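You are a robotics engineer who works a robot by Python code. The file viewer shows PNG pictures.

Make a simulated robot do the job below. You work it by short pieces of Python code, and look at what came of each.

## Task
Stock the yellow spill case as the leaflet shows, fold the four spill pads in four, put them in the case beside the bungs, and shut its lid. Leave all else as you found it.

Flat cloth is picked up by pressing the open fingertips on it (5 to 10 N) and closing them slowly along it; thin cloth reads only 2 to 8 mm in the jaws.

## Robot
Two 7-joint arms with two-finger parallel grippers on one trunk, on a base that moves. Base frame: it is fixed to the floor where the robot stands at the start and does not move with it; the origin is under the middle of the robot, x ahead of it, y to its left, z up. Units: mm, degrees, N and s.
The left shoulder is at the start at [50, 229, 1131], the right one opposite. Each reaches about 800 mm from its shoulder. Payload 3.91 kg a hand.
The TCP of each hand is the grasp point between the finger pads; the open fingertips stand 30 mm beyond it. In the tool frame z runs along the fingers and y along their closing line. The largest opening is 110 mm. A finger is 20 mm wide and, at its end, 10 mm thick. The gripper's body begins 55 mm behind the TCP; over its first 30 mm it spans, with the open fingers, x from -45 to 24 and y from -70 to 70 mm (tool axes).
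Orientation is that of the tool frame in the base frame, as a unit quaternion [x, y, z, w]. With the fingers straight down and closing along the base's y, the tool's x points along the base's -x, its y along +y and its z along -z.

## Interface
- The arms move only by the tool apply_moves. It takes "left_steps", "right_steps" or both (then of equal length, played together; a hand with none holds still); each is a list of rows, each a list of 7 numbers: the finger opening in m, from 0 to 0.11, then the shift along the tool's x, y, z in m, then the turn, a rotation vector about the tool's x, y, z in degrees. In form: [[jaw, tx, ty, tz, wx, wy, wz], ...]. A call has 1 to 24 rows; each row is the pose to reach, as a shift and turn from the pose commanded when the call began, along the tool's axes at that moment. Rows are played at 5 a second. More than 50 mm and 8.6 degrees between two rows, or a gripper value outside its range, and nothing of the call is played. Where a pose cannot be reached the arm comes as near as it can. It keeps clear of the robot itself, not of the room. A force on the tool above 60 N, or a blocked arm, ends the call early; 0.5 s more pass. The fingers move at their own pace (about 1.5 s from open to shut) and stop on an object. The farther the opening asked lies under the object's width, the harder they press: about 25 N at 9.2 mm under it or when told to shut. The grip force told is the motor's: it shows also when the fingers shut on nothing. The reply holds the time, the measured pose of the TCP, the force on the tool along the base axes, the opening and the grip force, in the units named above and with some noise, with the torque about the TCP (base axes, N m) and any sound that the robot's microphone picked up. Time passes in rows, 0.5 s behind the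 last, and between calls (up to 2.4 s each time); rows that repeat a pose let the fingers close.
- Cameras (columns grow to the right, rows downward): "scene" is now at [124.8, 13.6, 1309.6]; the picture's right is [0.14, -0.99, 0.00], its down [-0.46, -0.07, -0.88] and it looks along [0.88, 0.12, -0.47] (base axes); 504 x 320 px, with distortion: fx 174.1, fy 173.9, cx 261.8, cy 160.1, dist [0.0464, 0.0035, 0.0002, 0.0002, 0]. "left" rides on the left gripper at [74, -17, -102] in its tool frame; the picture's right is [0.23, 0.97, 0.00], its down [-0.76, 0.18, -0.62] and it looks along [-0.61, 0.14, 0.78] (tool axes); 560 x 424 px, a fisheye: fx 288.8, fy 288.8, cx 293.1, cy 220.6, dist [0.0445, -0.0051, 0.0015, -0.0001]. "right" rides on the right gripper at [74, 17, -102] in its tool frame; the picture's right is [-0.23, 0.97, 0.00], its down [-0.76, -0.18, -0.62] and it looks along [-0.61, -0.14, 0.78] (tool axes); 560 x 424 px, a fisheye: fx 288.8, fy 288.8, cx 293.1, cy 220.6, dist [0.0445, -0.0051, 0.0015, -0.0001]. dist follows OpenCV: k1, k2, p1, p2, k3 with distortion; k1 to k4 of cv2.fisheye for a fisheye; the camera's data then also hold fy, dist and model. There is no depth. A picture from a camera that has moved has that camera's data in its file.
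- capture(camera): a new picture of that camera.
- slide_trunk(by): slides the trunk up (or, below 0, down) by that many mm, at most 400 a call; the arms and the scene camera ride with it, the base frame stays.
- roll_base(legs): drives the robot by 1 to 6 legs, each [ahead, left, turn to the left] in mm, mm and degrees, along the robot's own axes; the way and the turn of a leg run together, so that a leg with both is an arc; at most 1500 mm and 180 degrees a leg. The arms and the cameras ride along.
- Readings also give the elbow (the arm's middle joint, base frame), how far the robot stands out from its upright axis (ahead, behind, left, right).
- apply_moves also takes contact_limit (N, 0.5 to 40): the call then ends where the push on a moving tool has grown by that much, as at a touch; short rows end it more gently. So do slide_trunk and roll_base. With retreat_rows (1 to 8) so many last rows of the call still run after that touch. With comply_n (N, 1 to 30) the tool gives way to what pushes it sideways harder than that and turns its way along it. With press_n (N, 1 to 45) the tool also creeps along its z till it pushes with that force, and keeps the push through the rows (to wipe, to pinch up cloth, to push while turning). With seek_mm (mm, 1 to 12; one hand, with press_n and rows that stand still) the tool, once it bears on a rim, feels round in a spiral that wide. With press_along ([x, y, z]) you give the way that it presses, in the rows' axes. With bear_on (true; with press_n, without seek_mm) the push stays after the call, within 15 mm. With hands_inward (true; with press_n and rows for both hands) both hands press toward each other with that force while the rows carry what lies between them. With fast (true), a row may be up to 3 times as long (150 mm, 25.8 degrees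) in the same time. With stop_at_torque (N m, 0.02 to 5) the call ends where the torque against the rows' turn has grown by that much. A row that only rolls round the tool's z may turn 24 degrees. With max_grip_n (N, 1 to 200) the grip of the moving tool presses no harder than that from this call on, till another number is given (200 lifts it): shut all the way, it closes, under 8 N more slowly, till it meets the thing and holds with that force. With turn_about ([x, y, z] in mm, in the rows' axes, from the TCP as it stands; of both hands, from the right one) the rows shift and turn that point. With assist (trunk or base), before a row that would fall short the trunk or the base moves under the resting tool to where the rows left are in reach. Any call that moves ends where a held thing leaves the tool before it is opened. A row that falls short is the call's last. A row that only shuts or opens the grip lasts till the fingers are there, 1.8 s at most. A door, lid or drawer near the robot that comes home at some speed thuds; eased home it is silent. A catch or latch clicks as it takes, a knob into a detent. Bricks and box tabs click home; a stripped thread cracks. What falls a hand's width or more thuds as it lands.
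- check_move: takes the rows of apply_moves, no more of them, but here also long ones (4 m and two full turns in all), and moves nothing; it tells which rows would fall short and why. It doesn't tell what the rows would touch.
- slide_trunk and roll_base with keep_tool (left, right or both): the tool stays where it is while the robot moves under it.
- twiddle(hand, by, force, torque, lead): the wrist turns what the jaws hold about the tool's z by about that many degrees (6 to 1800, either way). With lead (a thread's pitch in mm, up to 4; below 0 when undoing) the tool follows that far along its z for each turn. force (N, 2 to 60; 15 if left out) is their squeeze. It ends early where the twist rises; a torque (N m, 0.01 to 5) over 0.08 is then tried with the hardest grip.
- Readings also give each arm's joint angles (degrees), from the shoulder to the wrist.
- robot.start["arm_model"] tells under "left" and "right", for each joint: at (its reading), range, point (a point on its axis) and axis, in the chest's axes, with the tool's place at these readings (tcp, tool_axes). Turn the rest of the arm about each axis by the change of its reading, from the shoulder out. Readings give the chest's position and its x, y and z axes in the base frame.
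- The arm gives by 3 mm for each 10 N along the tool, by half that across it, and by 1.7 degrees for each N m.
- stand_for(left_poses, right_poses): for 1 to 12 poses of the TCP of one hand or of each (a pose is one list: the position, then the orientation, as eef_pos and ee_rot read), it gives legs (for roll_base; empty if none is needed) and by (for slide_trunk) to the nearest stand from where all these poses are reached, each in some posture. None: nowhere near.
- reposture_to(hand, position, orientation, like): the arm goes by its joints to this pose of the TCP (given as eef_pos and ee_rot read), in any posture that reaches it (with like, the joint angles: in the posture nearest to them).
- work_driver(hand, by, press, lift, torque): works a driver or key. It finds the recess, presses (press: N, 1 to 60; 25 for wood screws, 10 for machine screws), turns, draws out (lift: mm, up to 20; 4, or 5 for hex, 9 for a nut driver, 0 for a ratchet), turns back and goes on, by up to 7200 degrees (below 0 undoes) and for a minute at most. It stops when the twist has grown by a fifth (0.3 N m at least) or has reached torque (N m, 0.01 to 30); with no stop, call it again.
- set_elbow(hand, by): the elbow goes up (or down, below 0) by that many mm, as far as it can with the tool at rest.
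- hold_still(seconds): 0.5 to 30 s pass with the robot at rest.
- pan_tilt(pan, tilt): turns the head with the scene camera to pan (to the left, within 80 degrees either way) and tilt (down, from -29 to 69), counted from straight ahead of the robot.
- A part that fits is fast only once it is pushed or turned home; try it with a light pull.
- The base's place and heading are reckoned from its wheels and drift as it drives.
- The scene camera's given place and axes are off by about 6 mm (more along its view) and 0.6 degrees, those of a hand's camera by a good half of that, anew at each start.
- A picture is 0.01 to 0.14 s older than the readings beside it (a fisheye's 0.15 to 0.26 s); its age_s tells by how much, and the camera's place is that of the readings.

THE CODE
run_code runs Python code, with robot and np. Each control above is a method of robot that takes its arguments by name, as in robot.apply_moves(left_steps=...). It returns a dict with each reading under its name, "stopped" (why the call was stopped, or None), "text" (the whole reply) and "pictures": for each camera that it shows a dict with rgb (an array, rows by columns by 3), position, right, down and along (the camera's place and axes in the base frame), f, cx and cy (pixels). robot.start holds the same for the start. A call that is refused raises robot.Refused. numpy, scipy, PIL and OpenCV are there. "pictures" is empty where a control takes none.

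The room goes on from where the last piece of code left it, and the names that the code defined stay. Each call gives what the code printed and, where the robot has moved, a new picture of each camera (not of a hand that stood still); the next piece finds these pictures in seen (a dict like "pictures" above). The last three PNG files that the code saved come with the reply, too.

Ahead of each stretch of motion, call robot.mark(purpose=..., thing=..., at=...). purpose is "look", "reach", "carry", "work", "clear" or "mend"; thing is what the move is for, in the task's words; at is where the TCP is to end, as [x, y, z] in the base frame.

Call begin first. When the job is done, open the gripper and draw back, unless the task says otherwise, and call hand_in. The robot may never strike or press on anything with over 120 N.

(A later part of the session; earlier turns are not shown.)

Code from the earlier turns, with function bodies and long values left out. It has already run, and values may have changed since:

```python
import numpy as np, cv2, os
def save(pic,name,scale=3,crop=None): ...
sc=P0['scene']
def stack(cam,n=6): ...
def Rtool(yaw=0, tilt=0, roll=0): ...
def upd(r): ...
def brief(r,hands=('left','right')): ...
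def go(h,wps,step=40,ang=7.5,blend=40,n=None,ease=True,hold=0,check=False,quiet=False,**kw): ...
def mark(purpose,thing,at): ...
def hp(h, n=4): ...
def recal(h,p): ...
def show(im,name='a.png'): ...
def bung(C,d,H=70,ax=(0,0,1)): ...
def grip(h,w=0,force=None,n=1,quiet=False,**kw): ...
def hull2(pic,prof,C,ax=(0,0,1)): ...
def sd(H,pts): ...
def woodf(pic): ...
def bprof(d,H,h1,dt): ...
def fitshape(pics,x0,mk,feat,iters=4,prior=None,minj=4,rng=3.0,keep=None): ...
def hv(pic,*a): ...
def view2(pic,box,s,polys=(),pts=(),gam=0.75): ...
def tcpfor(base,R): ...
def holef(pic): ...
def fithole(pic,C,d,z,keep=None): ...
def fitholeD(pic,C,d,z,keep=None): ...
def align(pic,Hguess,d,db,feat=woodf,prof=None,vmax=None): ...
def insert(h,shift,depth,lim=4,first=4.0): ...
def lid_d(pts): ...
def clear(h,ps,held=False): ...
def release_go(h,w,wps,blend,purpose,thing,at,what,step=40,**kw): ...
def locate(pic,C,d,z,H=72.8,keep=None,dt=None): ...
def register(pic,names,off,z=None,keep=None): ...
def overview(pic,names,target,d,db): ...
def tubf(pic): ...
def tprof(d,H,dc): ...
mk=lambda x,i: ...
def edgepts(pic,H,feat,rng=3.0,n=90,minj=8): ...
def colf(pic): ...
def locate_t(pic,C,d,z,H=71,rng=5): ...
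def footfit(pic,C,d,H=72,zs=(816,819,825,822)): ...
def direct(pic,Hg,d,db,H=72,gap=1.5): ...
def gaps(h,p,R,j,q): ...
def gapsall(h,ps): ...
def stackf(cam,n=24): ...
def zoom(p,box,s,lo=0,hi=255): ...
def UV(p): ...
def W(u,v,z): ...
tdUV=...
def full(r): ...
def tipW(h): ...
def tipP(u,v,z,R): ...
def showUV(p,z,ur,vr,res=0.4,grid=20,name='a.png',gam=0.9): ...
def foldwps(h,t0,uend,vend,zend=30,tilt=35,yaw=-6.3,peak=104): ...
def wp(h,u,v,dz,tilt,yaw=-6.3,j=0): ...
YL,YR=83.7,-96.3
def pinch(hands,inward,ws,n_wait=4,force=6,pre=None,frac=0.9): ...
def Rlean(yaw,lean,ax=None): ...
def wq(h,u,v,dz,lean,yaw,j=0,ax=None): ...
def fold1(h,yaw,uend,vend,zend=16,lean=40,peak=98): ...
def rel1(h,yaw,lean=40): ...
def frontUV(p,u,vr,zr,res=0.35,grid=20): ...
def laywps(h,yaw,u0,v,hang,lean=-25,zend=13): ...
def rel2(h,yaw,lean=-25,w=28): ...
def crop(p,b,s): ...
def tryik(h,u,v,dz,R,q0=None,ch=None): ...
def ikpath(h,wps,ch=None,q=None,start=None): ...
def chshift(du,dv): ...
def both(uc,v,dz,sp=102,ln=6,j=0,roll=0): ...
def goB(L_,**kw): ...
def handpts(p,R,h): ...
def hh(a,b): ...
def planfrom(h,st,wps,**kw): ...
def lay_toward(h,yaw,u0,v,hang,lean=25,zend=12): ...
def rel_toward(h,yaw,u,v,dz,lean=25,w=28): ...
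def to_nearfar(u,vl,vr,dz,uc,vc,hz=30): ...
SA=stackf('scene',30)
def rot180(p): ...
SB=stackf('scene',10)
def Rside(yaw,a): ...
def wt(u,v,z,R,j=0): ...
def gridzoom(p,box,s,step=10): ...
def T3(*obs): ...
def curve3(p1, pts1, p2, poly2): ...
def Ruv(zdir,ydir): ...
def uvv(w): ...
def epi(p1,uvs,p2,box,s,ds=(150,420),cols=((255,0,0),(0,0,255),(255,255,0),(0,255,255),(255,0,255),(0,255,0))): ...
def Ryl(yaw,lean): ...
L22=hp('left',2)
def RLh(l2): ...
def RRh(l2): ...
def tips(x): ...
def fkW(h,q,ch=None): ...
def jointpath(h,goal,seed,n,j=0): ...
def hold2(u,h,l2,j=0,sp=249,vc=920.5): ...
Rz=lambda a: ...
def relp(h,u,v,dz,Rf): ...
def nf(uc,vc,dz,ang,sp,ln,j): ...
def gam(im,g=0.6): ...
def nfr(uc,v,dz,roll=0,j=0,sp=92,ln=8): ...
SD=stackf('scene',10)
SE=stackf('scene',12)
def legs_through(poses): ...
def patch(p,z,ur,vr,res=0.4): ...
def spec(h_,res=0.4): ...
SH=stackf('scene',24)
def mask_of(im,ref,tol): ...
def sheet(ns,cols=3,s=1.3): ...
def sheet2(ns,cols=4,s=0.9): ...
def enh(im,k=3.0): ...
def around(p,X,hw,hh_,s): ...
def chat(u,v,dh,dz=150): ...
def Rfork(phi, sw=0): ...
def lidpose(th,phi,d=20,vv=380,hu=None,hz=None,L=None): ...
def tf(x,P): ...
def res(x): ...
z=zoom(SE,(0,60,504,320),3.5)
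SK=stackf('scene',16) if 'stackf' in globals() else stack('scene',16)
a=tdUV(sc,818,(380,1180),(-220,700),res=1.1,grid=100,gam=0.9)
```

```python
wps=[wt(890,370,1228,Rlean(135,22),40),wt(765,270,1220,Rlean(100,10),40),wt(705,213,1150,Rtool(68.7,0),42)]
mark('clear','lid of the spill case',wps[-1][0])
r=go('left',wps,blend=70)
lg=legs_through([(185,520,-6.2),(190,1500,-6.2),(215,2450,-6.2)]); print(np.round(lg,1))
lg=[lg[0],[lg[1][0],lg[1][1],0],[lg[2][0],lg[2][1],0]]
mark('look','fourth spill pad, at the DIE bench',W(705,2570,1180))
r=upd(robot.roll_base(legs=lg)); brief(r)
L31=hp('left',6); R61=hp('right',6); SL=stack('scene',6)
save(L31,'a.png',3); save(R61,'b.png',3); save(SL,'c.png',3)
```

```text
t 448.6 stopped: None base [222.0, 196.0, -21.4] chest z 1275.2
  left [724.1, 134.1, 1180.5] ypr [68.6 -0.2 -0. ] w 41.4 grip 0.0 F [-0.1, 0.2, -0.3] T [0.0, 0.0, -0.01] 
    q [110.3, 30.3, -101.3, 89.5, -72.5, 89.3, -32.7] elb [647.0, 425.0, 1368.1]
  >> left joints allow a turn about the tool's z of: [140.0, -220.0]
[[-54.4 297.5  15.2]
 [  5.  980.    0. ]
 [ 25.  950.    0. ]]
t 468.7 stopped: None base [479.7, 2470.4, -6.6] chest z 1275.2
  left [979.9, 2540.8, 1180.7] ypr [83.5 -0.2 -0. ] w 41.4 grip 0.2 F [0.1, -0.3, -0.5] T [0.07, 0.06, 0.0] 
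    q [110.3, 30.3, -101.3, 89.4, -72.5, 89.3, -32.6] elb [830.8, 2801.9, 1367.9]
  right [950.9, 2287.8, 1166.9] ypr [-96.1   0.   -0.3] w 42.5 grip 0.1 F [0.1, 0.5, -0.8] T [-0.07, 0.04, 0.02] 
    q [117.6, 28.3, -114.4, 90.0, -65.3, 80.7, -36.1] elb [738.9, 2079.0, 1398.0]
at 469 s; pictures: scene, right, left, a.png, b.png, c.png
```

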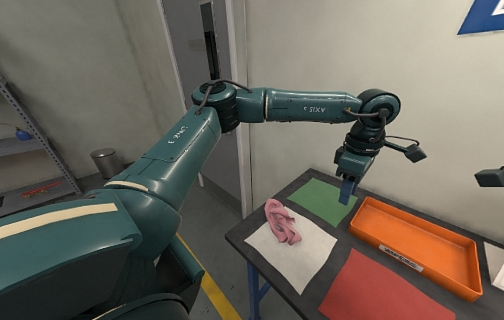

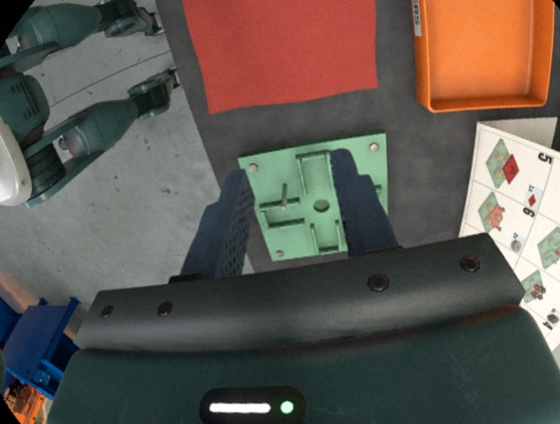

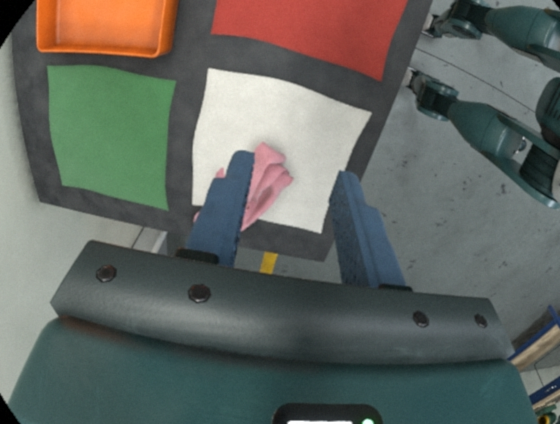

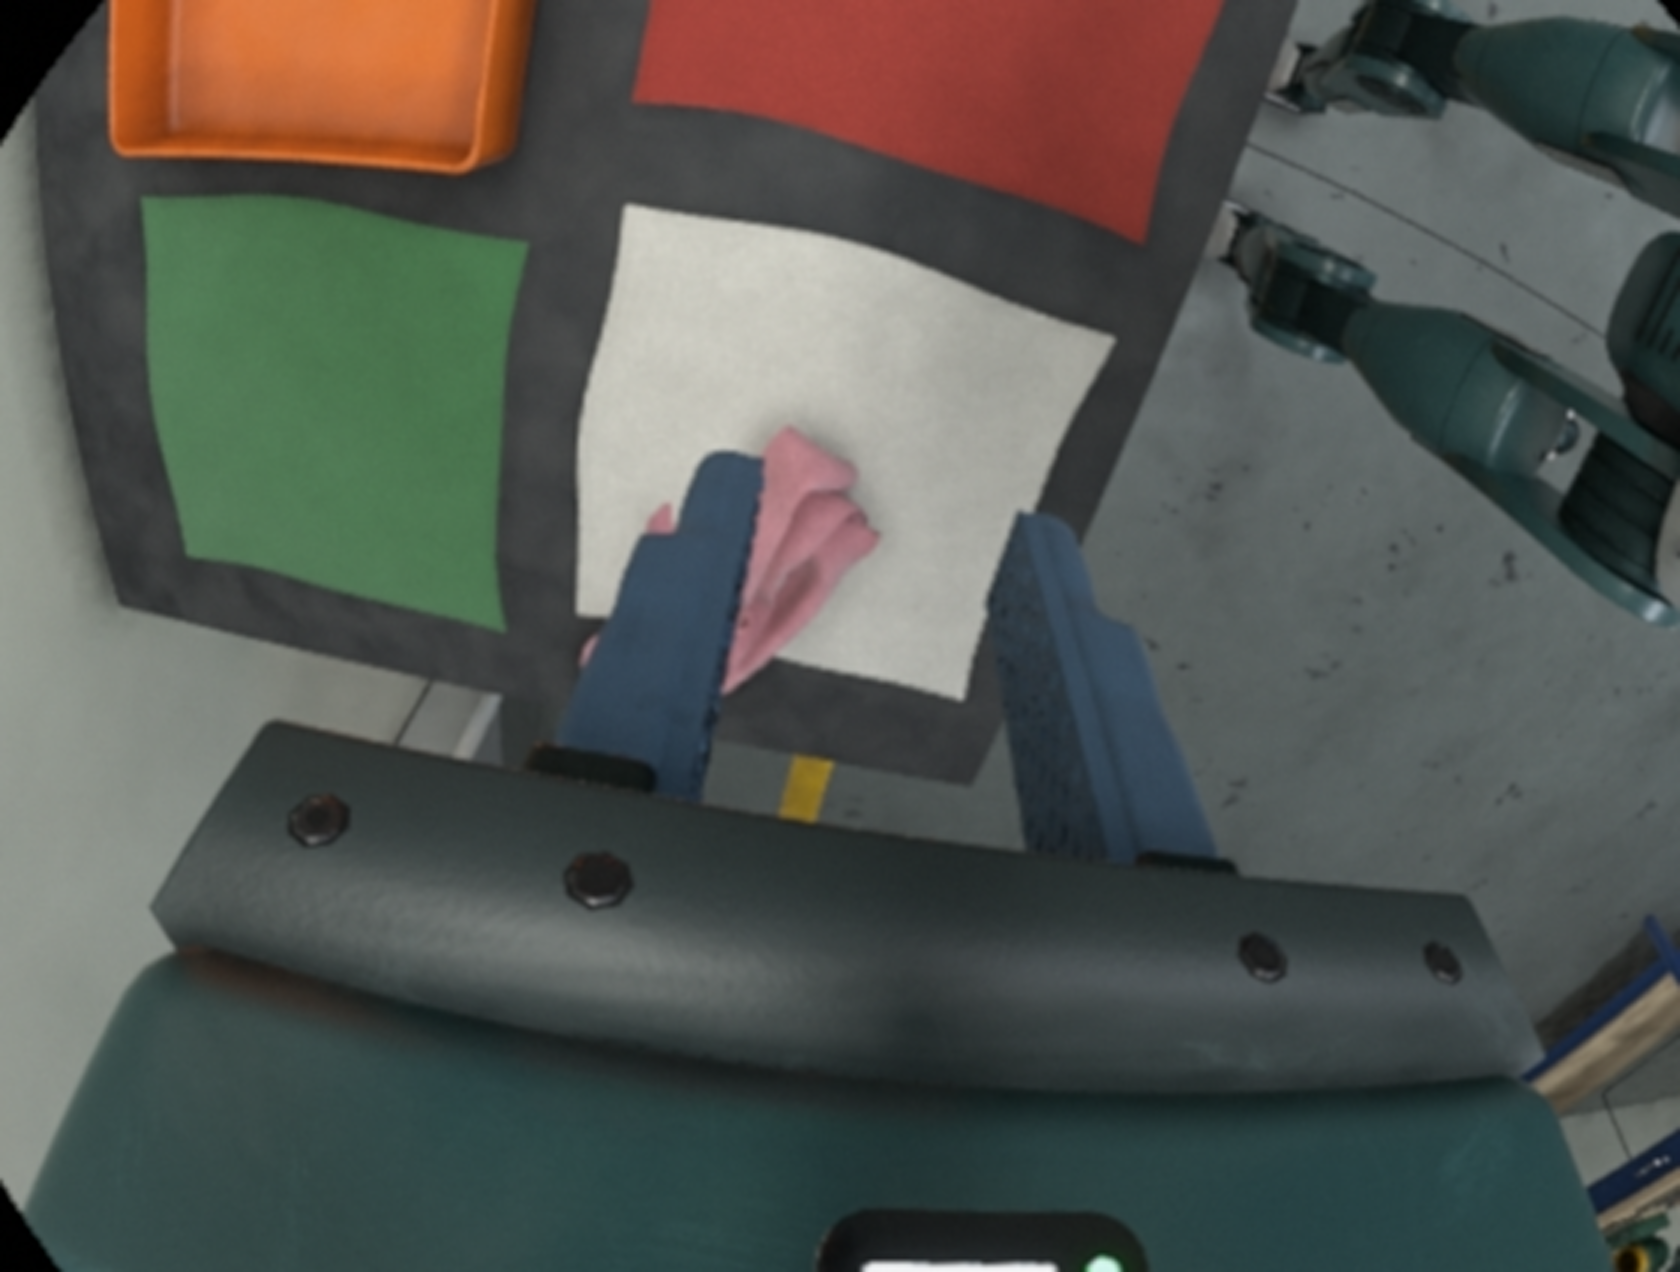

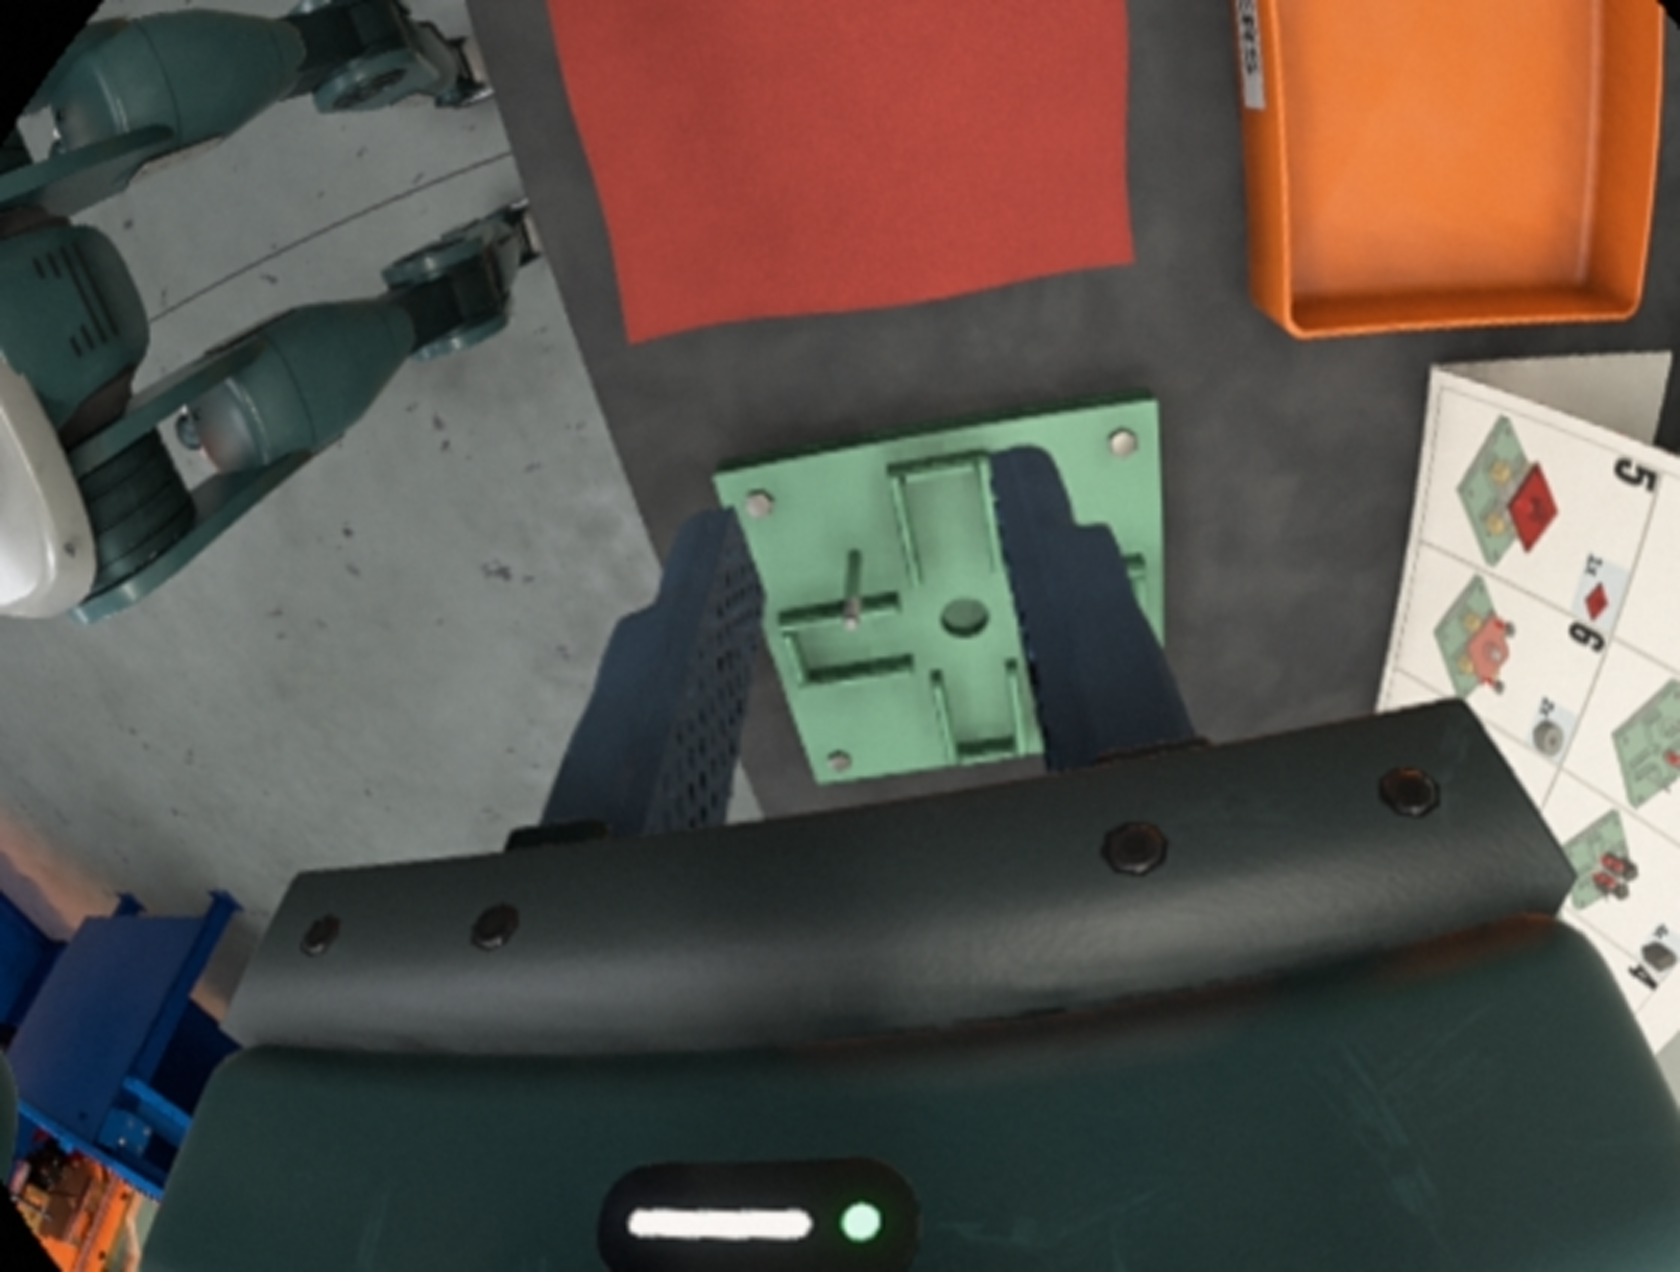

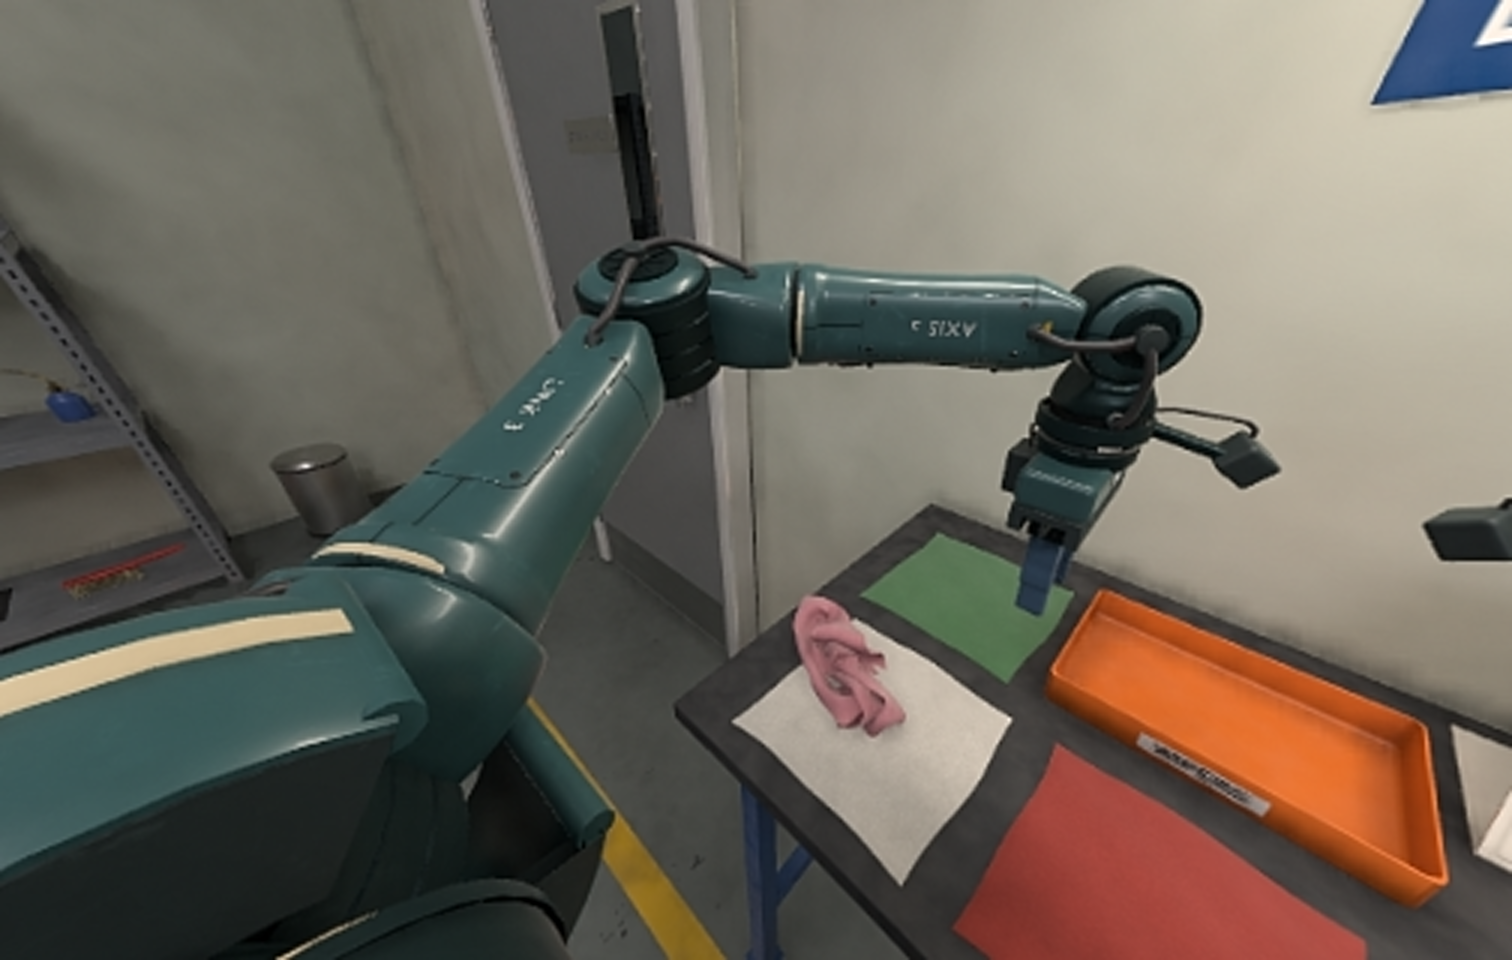

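```python
show(gridzoom(SL,(215,160,455,320),7,10),'a.png')
show(gridzoom(L31,(30,20,400,270),4.6,20),'b.png')
```

```text
at 469 s; pictures: a.png, b.png
```

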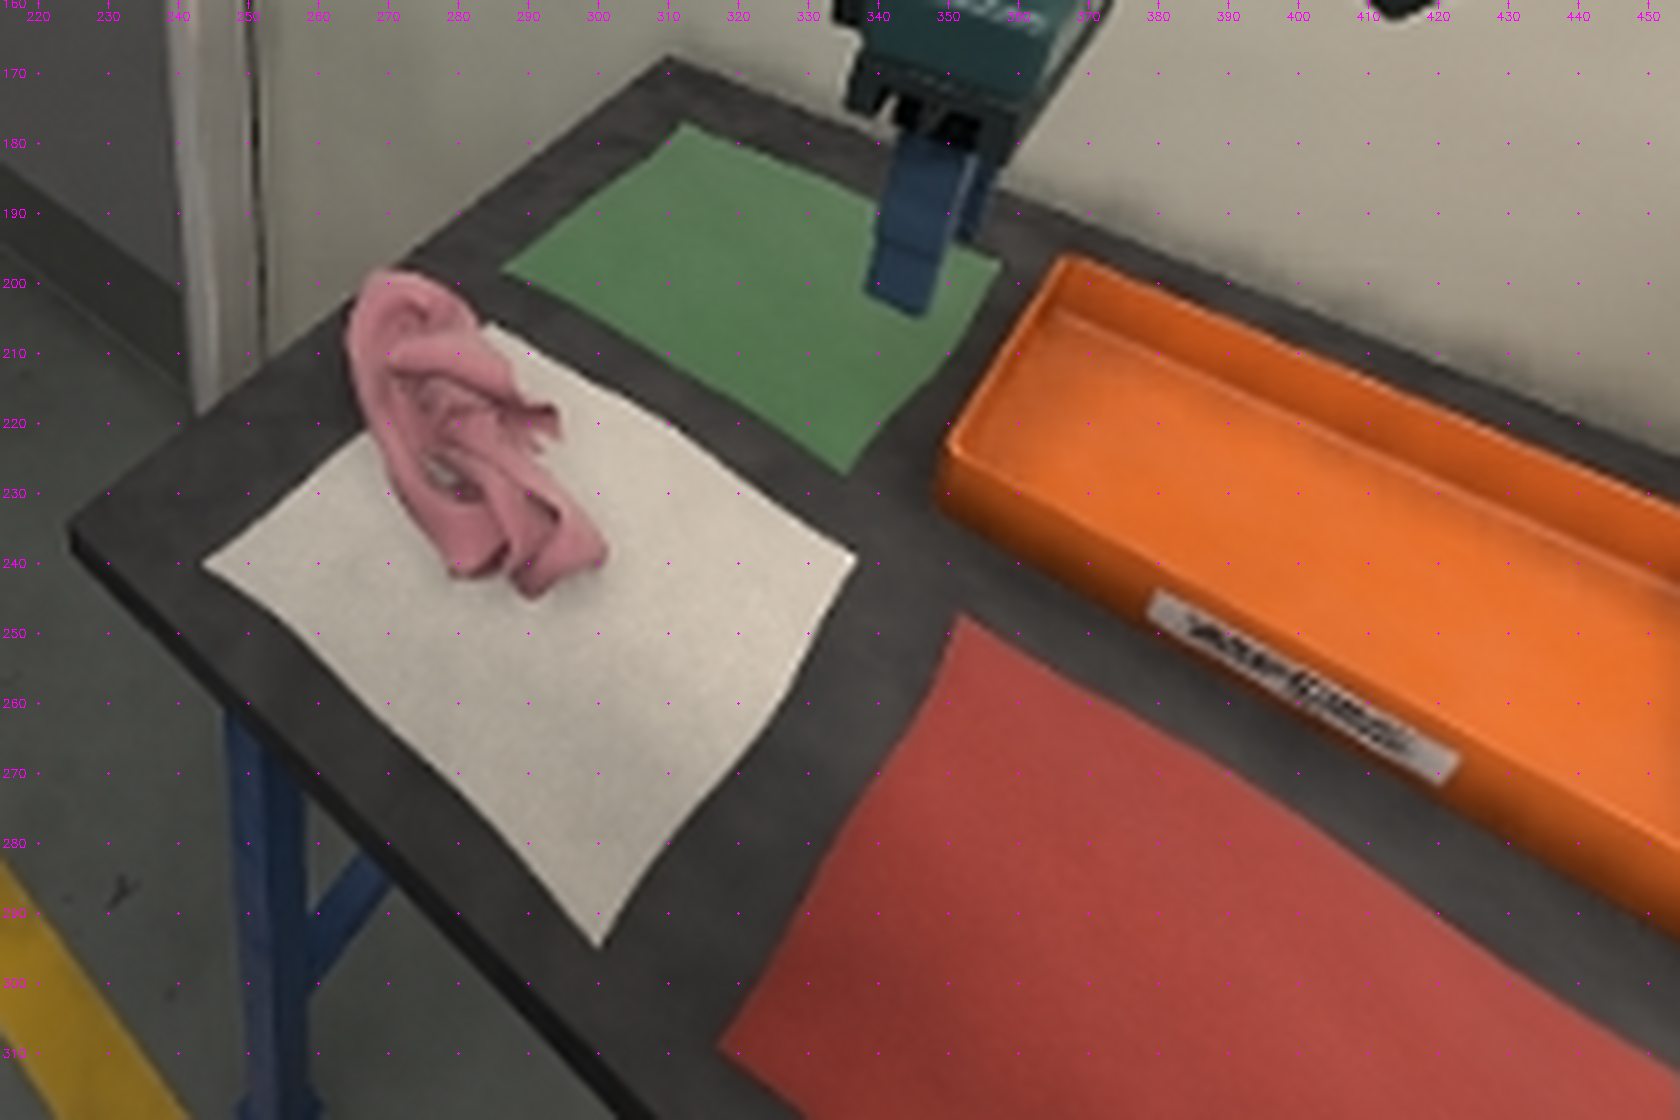

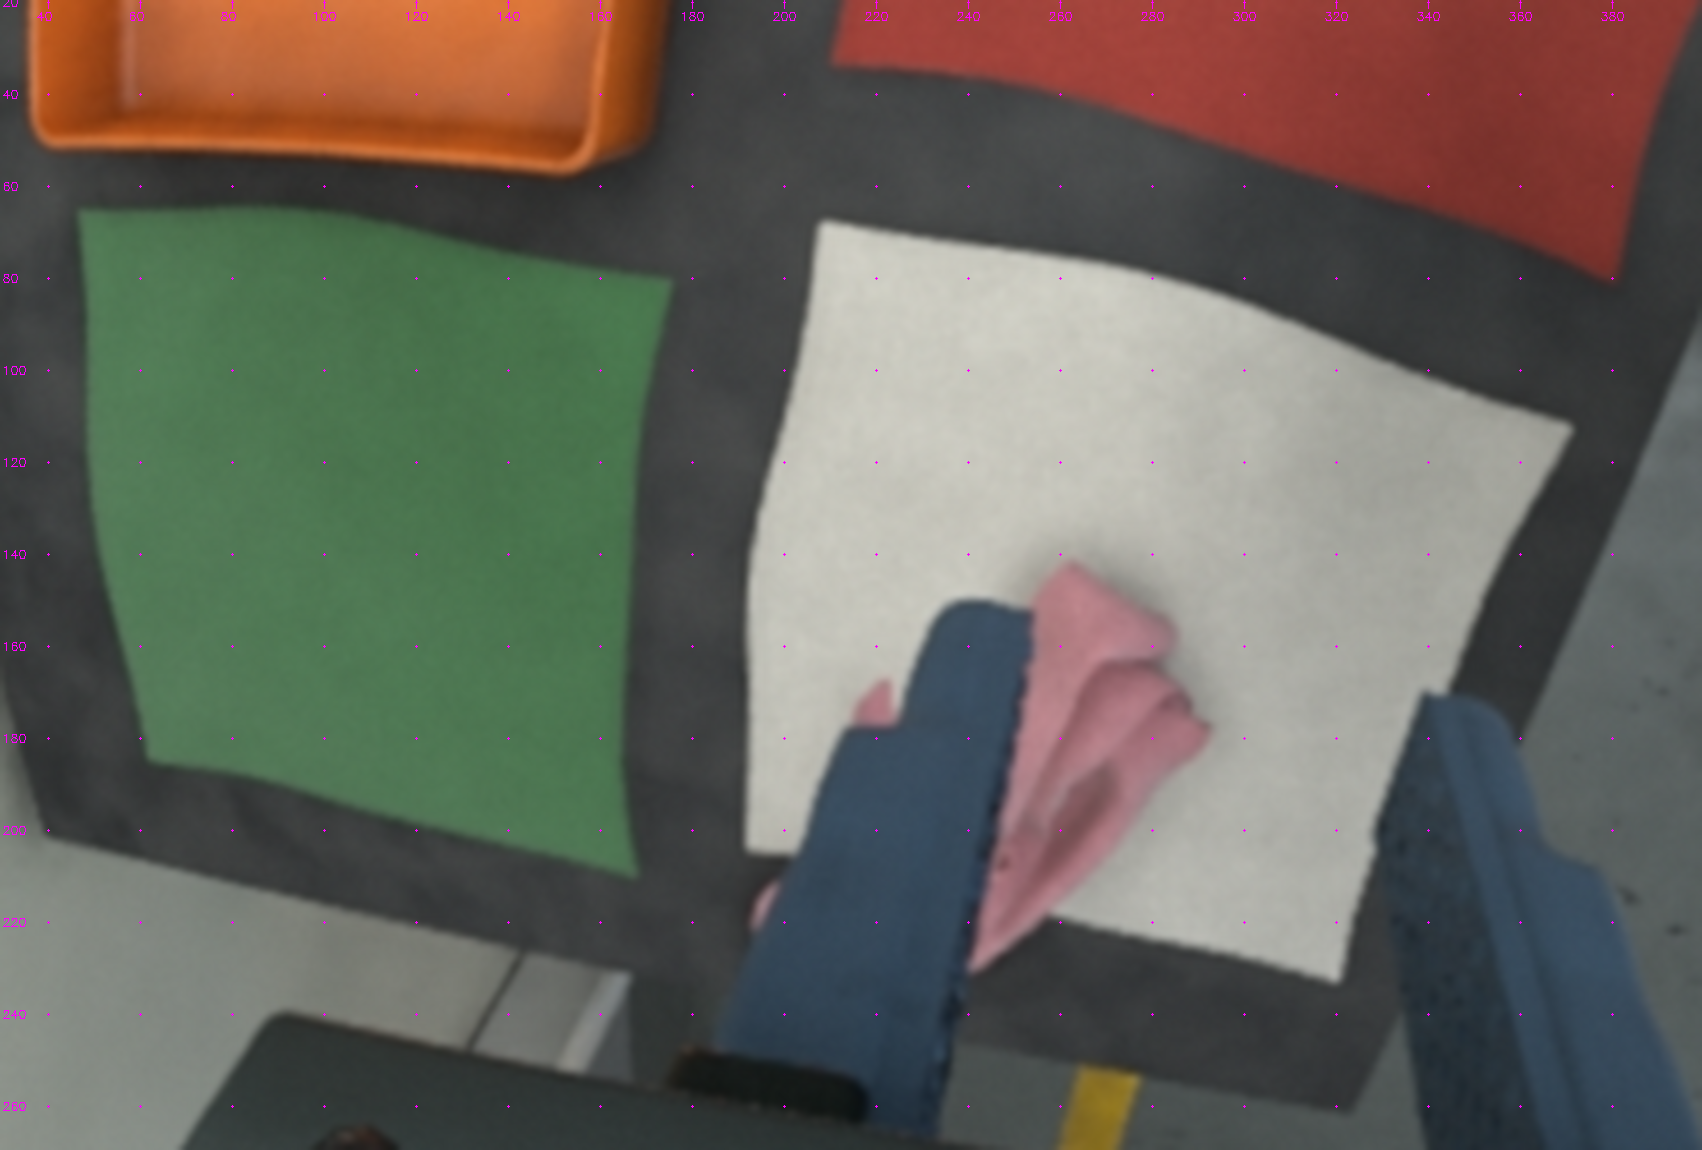

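```python
C={}
for nm,a,b in [('wBR',(207.5,67.3),(337,239.3)),('wFR',(371.5,112.3),(300,295.3)),('wFL',(320.7,233),(243.2,240)),('gFR',(175.7,80.3),(335.3,227.5)),('gFL',(168,210.5),(285.7,197.8)),('gBL',(61.5,185),(312,177)),('gBR',(46.5,65),(357.7,197)),('rBL',(210.3,34),(351.7,247)),('rFL',(381,81.5),(317,309)),('benchFL',(323.7,261.5),(224.3,234.5)),('heap tip',(262.5,141.5),(301.5,238.5)),('heap c1',(293,178),(278.5,242)),('heap c2',(222.5,167),(294,218))]:
    print(nm,end=' '); C[nm]=T3((L31,a),(SL,b))
for a,b in [('wBR','wFR'),('wFR','wFL'),('gFR','gFL'),('gFL','gBL'),('gBL','gBR'),('gBR','gFR'),('rBL','rFL')]: print(a,b,np.linalg.norm(C[a]-C[b]).round())
zb=np.mean([C[k][2] for k in C if k[0] in 'wgr']); print(zb)
show(np.hstack([tdUV(L31,zb+15,(480,880),(2480,2900),res=0.5,grid=20),tdUV(SL,zb+15,(480,880),(2480,2900),res=0.5,grid=20)]),'a.png')
```

```text
wBR [ 827.5 2644.5  846.9] [1.8, 0.9]
wFR [ 572.5 2657.1  852.1] [0.9, 0.6]
wFL [ 582.9 2909.5  850.6] [0.4, 0.2]
gFR [ 875.2 2670.   848.3] [1.6, 0.7]
gFL [ 889.8 2925.9  844. ] [0.4, 0.1]
gBL [1160.4 2920.5  831.2] [0.2, 0.1]
gBR [1134.9 2658.2  844.4] [2.3, 0.9]
rBL [ 828.1 2593.9  852.6] [1.5, 0.8]
rFL [ 575.5 2606.9  855.1] [1.1, 0.8]
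benchFL [ 552.4 2986.9  847.8] [0.4, 0.3]
heap tip [ 726.1 2741.1  864.1] [1.8, 0.9]
heap c1 [ 664.  2801.5  851.9] [1.5, 0.8]
heap c2 [ 785.9 2807.   863.7] [6.0, 2.6]
wBR wFR 255.0
wFR wFL 253.0
gFR gFL 256.0
gFL gBL 271.0
gBL gBR 264.0
gBR gFR 260.0
rBL rFL 253.0
847.2292556607148
at 469 s; pictures: a.png
```

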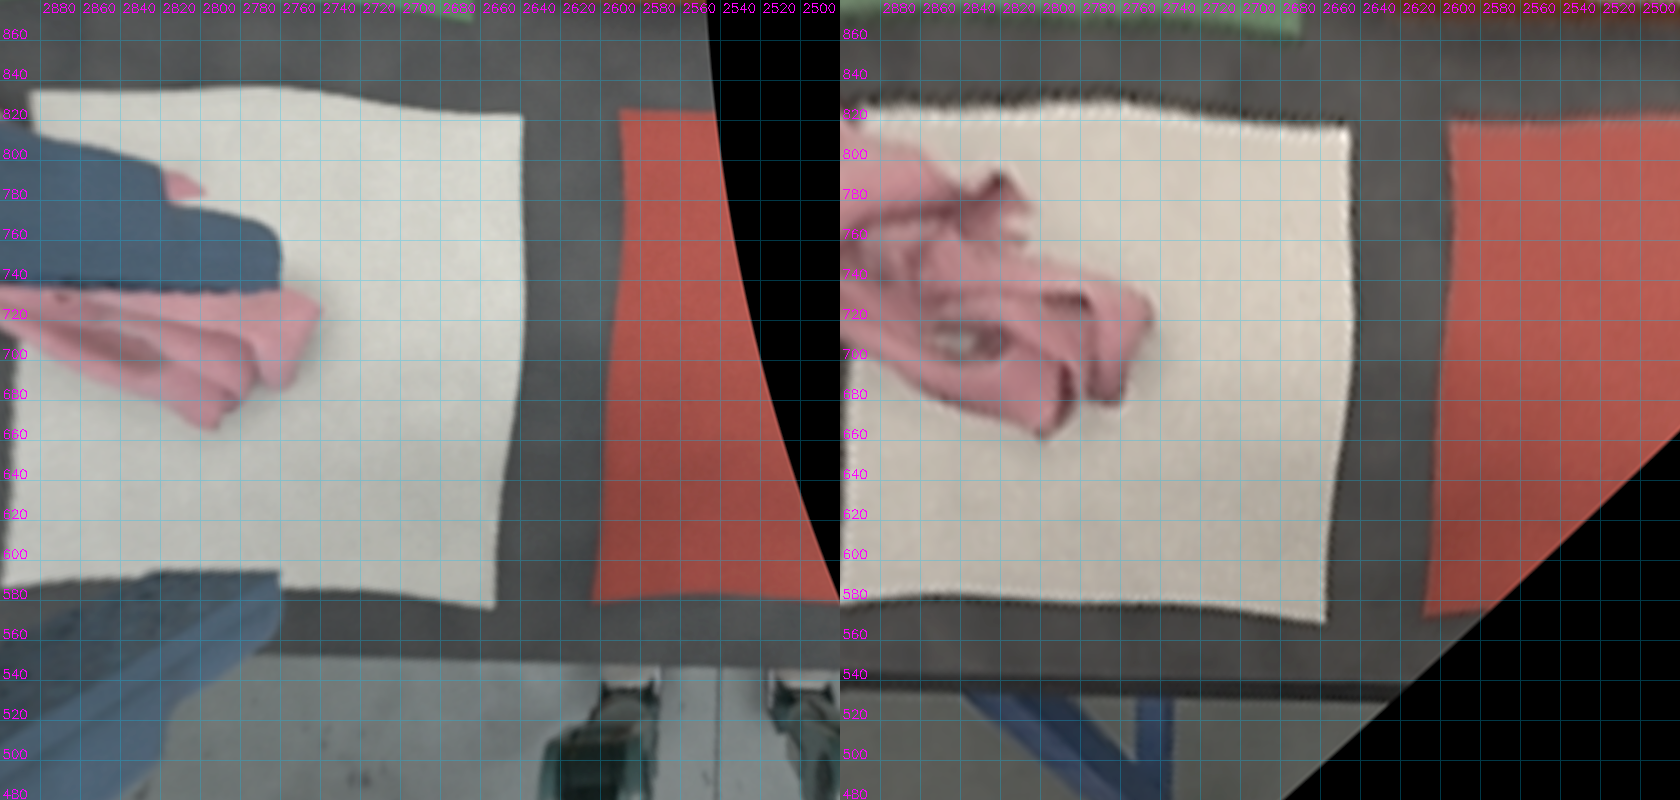

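```python
for n in ['R44','R45','R46','R47','L18','L19','R48','L20','R49','L21','R50','L22','R51','L23','R52','R53','L24','R54','L25','R55','R56','L26','L27','R57','R58']:
    p=globals()[n]
    if 'tcp' in p: print(n,'tips',UV(p['tcp']+p['R'].apply([0,0,30])).round(),'z',UV(p['R'].apply([0,0,1])).round(2),'x',UV(p['R'].apply([1,0,0])).round(2))
import linecache
ks=[k for k in linecache.cache if 'code' in k.lower() or k.startswith('<')]
print(len(ks),ks[:3],ks[-3:])
```

```text
R44 tips [658.  58. 991.] z [ 0.1  0.  -1. ] x [-0.9 -0.3 -0.1]
R45 tips [844. -17. 932.] z [-0.  0. -1.] x [0. 1. 0.]
R46 tips [ 860. -167.  859.] z [ 0. -0. -1.] x [ 0.  1. -0.]
R47 tips [ 641.   -5. 1258.] z [ 0.5 -0.  -0.9] x [ 0.  1. -0.]
L18 tips [ 574. 1034. 1046.] z [ 0.  -0.8 -0.5] x [-0.  -0.5  0.8]
L19 tips [ 574. 1034. 1046.] z [ 0.  -0.8 -0.5] x [-0.  -0.5  0.8]
R48 tips [ 599.  829. 1289.] z [ 0.5 -0.2 -0.9] x [ 0.3  0.9 -0. ]
L20 tips [ 557.  998. 1268.] z [-0.  -0.3 -1. ] x [-0.  -1.   0.3]
R49 tips [ 559.  808. 1059.] z [-0.   0.9 -0.5] x [-0.   0.5  0.9]
L21 tips [ 590. 1000. 1254.] z [ 0.7  0.  -0.7] x [-0.7  0.  -0.7]
R50 tips [ 559.  815. 1083.] z [-0.   0.9 -0.3] x [-0.   0.3  0.9]
L22 tips [ 635.  989. 1255.] z [ 0.6  0.4 -0.7] x [-0.6 -0.4 -0.7]
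R51 tips [ 534.  852. 1002.] z [ 0.6  0.8 -0.2] x [0.1 0.2 1. ]
L23 tips [ 558. 1001. 1203.] z [-0.3  0.1 -1. ] x [ 0.9 -0.2 -0.3]
R52 tips [519. 860. 964.] z [ 0.6  0.8 -0.2] x [0.1 0.2 1. ]
R53 tips [ 538. 1025.  949.] z [ 0.7  0.7 -0.2] x [0.2 0.2 1. ]
L24 tips [ 557. 1062.  832.] z [ 0.2 -0.6 -0.7] x [ 0.3  0.8 -0.6]
R54 tips [525. 815. 829.] z [ 0.4 -0.1 -0.9] x [0.1 1.  0. ]
L25 tips [637. 931. 849.] z [-0.1  0.  -1. ] x [ 1.  -0.1 -0.1]
R55 tips [539. 943. 844.] z [ 0.1 -0.  -1. ] x [-1.   0.1 -0.1]
R56 tips [515. 950. 996.] z [ 0.1 -0.  -1. ] x [-1.   0.  -0.1]
L26 tips [ 610.  949. 1000.] z [-0.1  0.  -1. ] x [ 1.  -0.  -0.1]
L27 tips [ 609.  540. 1000.] z [-0.1  0.  -1. ] x [ 1.  -0.  -0.1]
R57 tips [514. 540. 996.] z [ 0.1 -0.  -1. ] x [-1.   0.  -0.1]
R58 tips [500. 320. 991.] z [ 0.1  0.  -1. ] x [-1.  -0.  -0.1]
218 ['code0', 'code1', 'code2'] ['code215', 'code216', 'code217']
at 469 s; pictures: none, as the robot has not moved
```

```python
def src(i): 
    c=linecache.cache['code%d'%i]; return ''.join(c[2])
idx=[i for i in range(218) if any(('%s='%n) in src(i) for n in ['R44','R45','R46','R47','L18','L19','R48','L20','R49','L21','R50','L22','R51','L23','R52','R53','L24','R54','L25','R55','R56','L26','L27','R57','R58'])]
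print(idx)
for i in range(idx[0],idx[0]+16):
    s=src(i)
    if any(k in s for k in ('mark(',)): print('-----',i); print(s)
```

```text
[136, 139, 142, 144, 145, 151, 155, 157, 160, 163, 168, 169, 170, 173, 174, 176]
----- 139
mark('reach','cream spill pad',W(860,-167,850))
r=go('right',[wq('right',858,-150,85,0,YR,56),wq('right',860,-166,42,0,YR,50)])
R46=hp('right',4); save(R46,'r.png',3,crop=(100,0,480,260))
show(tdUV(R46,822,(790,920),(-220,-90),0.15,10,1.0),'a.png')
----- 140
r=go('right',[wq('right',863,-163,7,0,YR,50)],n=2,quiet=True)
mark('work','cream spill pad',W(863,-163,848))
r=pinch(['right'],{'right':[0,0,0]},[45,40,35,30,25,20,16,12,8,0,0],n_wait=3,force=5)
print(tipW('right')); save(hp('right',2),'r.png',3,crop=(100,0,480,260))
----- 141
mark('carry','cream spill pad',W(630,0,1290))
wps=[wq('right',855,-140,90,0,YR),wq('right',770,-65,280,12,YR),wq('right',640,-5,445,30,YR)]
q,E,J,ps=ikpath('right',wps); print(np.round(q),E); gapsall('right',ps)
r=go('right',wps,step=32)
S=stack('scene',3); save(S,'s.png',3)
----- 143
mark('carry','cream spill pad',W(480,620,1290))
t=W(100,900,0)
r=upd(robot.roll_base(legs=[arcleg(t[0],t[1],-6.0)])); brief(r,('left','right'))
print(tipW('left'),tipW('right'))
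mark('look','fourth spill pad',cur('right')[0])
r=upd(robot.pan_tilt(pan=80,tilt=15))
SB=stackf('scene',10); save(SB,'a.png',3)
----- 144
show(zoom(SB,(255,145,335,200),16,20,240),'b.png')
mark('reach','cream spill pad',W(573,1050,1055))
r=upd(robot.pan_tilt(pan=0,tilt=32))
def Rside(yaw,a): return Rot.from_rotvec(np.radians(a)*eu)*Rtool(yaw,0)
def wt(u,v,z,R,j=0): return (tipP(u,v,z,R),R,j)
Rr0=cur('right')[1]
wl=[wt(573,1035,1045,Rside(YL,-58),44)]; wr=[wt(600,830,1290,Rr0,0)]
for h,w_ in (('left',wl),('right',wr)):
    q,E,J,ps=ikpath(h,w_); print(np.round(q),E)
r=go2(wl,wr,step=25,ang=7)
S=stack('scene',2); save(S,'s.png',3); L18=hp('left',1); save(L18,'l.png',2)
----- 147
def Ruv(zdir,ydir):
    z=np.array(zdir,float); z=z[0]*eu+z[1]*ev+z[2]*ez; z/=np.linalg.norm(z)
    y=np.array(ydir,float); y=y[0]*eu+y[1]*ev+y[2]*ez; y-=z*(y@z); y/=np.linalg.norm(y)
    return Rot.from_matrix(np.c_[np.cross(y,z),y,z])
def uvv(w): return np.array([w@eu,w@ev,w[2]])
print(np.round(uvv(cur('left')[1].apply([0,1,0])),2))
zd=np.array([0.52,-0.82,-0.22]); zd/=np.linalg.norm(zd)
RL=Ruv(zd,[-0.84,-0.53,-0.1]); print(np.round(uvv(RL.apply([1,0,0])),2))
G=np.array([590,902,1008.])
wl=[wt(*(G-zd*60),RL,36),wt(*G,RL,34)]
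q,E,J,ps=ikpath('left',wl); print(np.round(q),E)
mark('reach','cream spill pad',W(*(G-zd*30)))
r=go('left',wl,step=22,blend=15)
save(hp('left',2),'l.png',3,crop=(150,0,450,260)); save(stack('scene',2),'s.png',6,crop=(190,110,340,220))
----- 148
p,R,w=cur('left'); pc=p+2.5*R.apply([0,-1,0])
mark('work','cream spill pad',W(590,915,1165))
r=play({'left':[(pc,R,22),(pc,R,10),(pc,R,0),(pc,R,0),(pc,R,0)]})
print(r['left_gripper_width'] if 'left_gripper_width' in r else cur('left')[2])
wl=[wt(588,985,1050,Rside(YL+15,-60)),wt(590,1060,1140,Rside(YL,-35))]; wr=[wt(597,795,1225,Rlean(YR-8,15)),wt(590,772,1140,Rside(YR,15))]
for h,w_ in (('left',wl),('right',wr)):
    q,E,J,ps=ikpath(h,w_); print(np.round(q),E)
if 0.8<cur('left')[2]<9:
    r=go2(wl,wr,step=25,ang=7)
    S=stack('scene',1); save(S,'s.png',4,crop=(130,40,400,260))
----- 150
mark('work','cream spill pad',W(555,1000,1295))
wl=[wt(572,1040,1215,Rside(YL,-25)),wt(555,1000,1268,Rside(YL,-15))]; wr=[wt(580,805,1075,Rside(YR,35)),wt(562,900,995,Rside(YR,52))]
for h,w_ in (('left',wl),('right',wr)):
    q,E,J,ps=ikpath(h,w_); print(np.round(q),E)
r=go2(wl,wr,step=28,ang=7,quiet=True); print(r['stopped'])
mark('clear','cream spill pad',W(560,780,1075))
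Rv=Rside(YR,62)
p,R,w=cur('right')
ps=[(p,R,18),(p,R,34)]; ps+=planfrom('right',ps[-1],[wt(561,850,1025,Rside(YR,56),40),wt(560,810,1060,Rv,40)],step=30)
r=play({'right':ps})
at 469 s; pictures: none, as the robot has not moved
```

```python
ZD=849.
wps=[wt(735,2760,1080,Rtool(YL,0),56),wt(755,2835,ZD+125,Rtool(YL,0),66)]
q,E,J,ps=ikpath('left',wps); print(q.round(),E)
mark('reach','fourth spill pad (pink heap)',wps[-1][0])
r=go('left',wps,blend=60)
L32=hp('left',6); SM=stack('scene',4)
show(gridzoom(L32,(160,0,440,260),5.5,20),'a.png')
show(tdUV(L32,ZD+15,(640,860),(2710,2990),res=0.25,grid=20,gam=1.0),'b.png')
```

```text
[  93.   46. -110.   74.  -83.   73.  -63.] [0. 0.]
t 470.7 stopped: None base [479.7, 2470.4, -6.6] chest z 1275.0
  left [1056.5, 2736.4, 1003.7] ypr [83.7 -0.2 -0. ] w 65.1 grip 0.0 F [0.0, 0.0, -0.1] T [0.02, 0.02, -0.01] 
    q [92.2, 46.6, -109.3, 74.4, -83.4, 73.3, -63.3] elb [804.0, 2877.9, 1277.1]
  >> left joints allow a turn about the tool's z of: [110.0, -230.0]
at 471 s; pictures: scene, left, a.png, b.png
```

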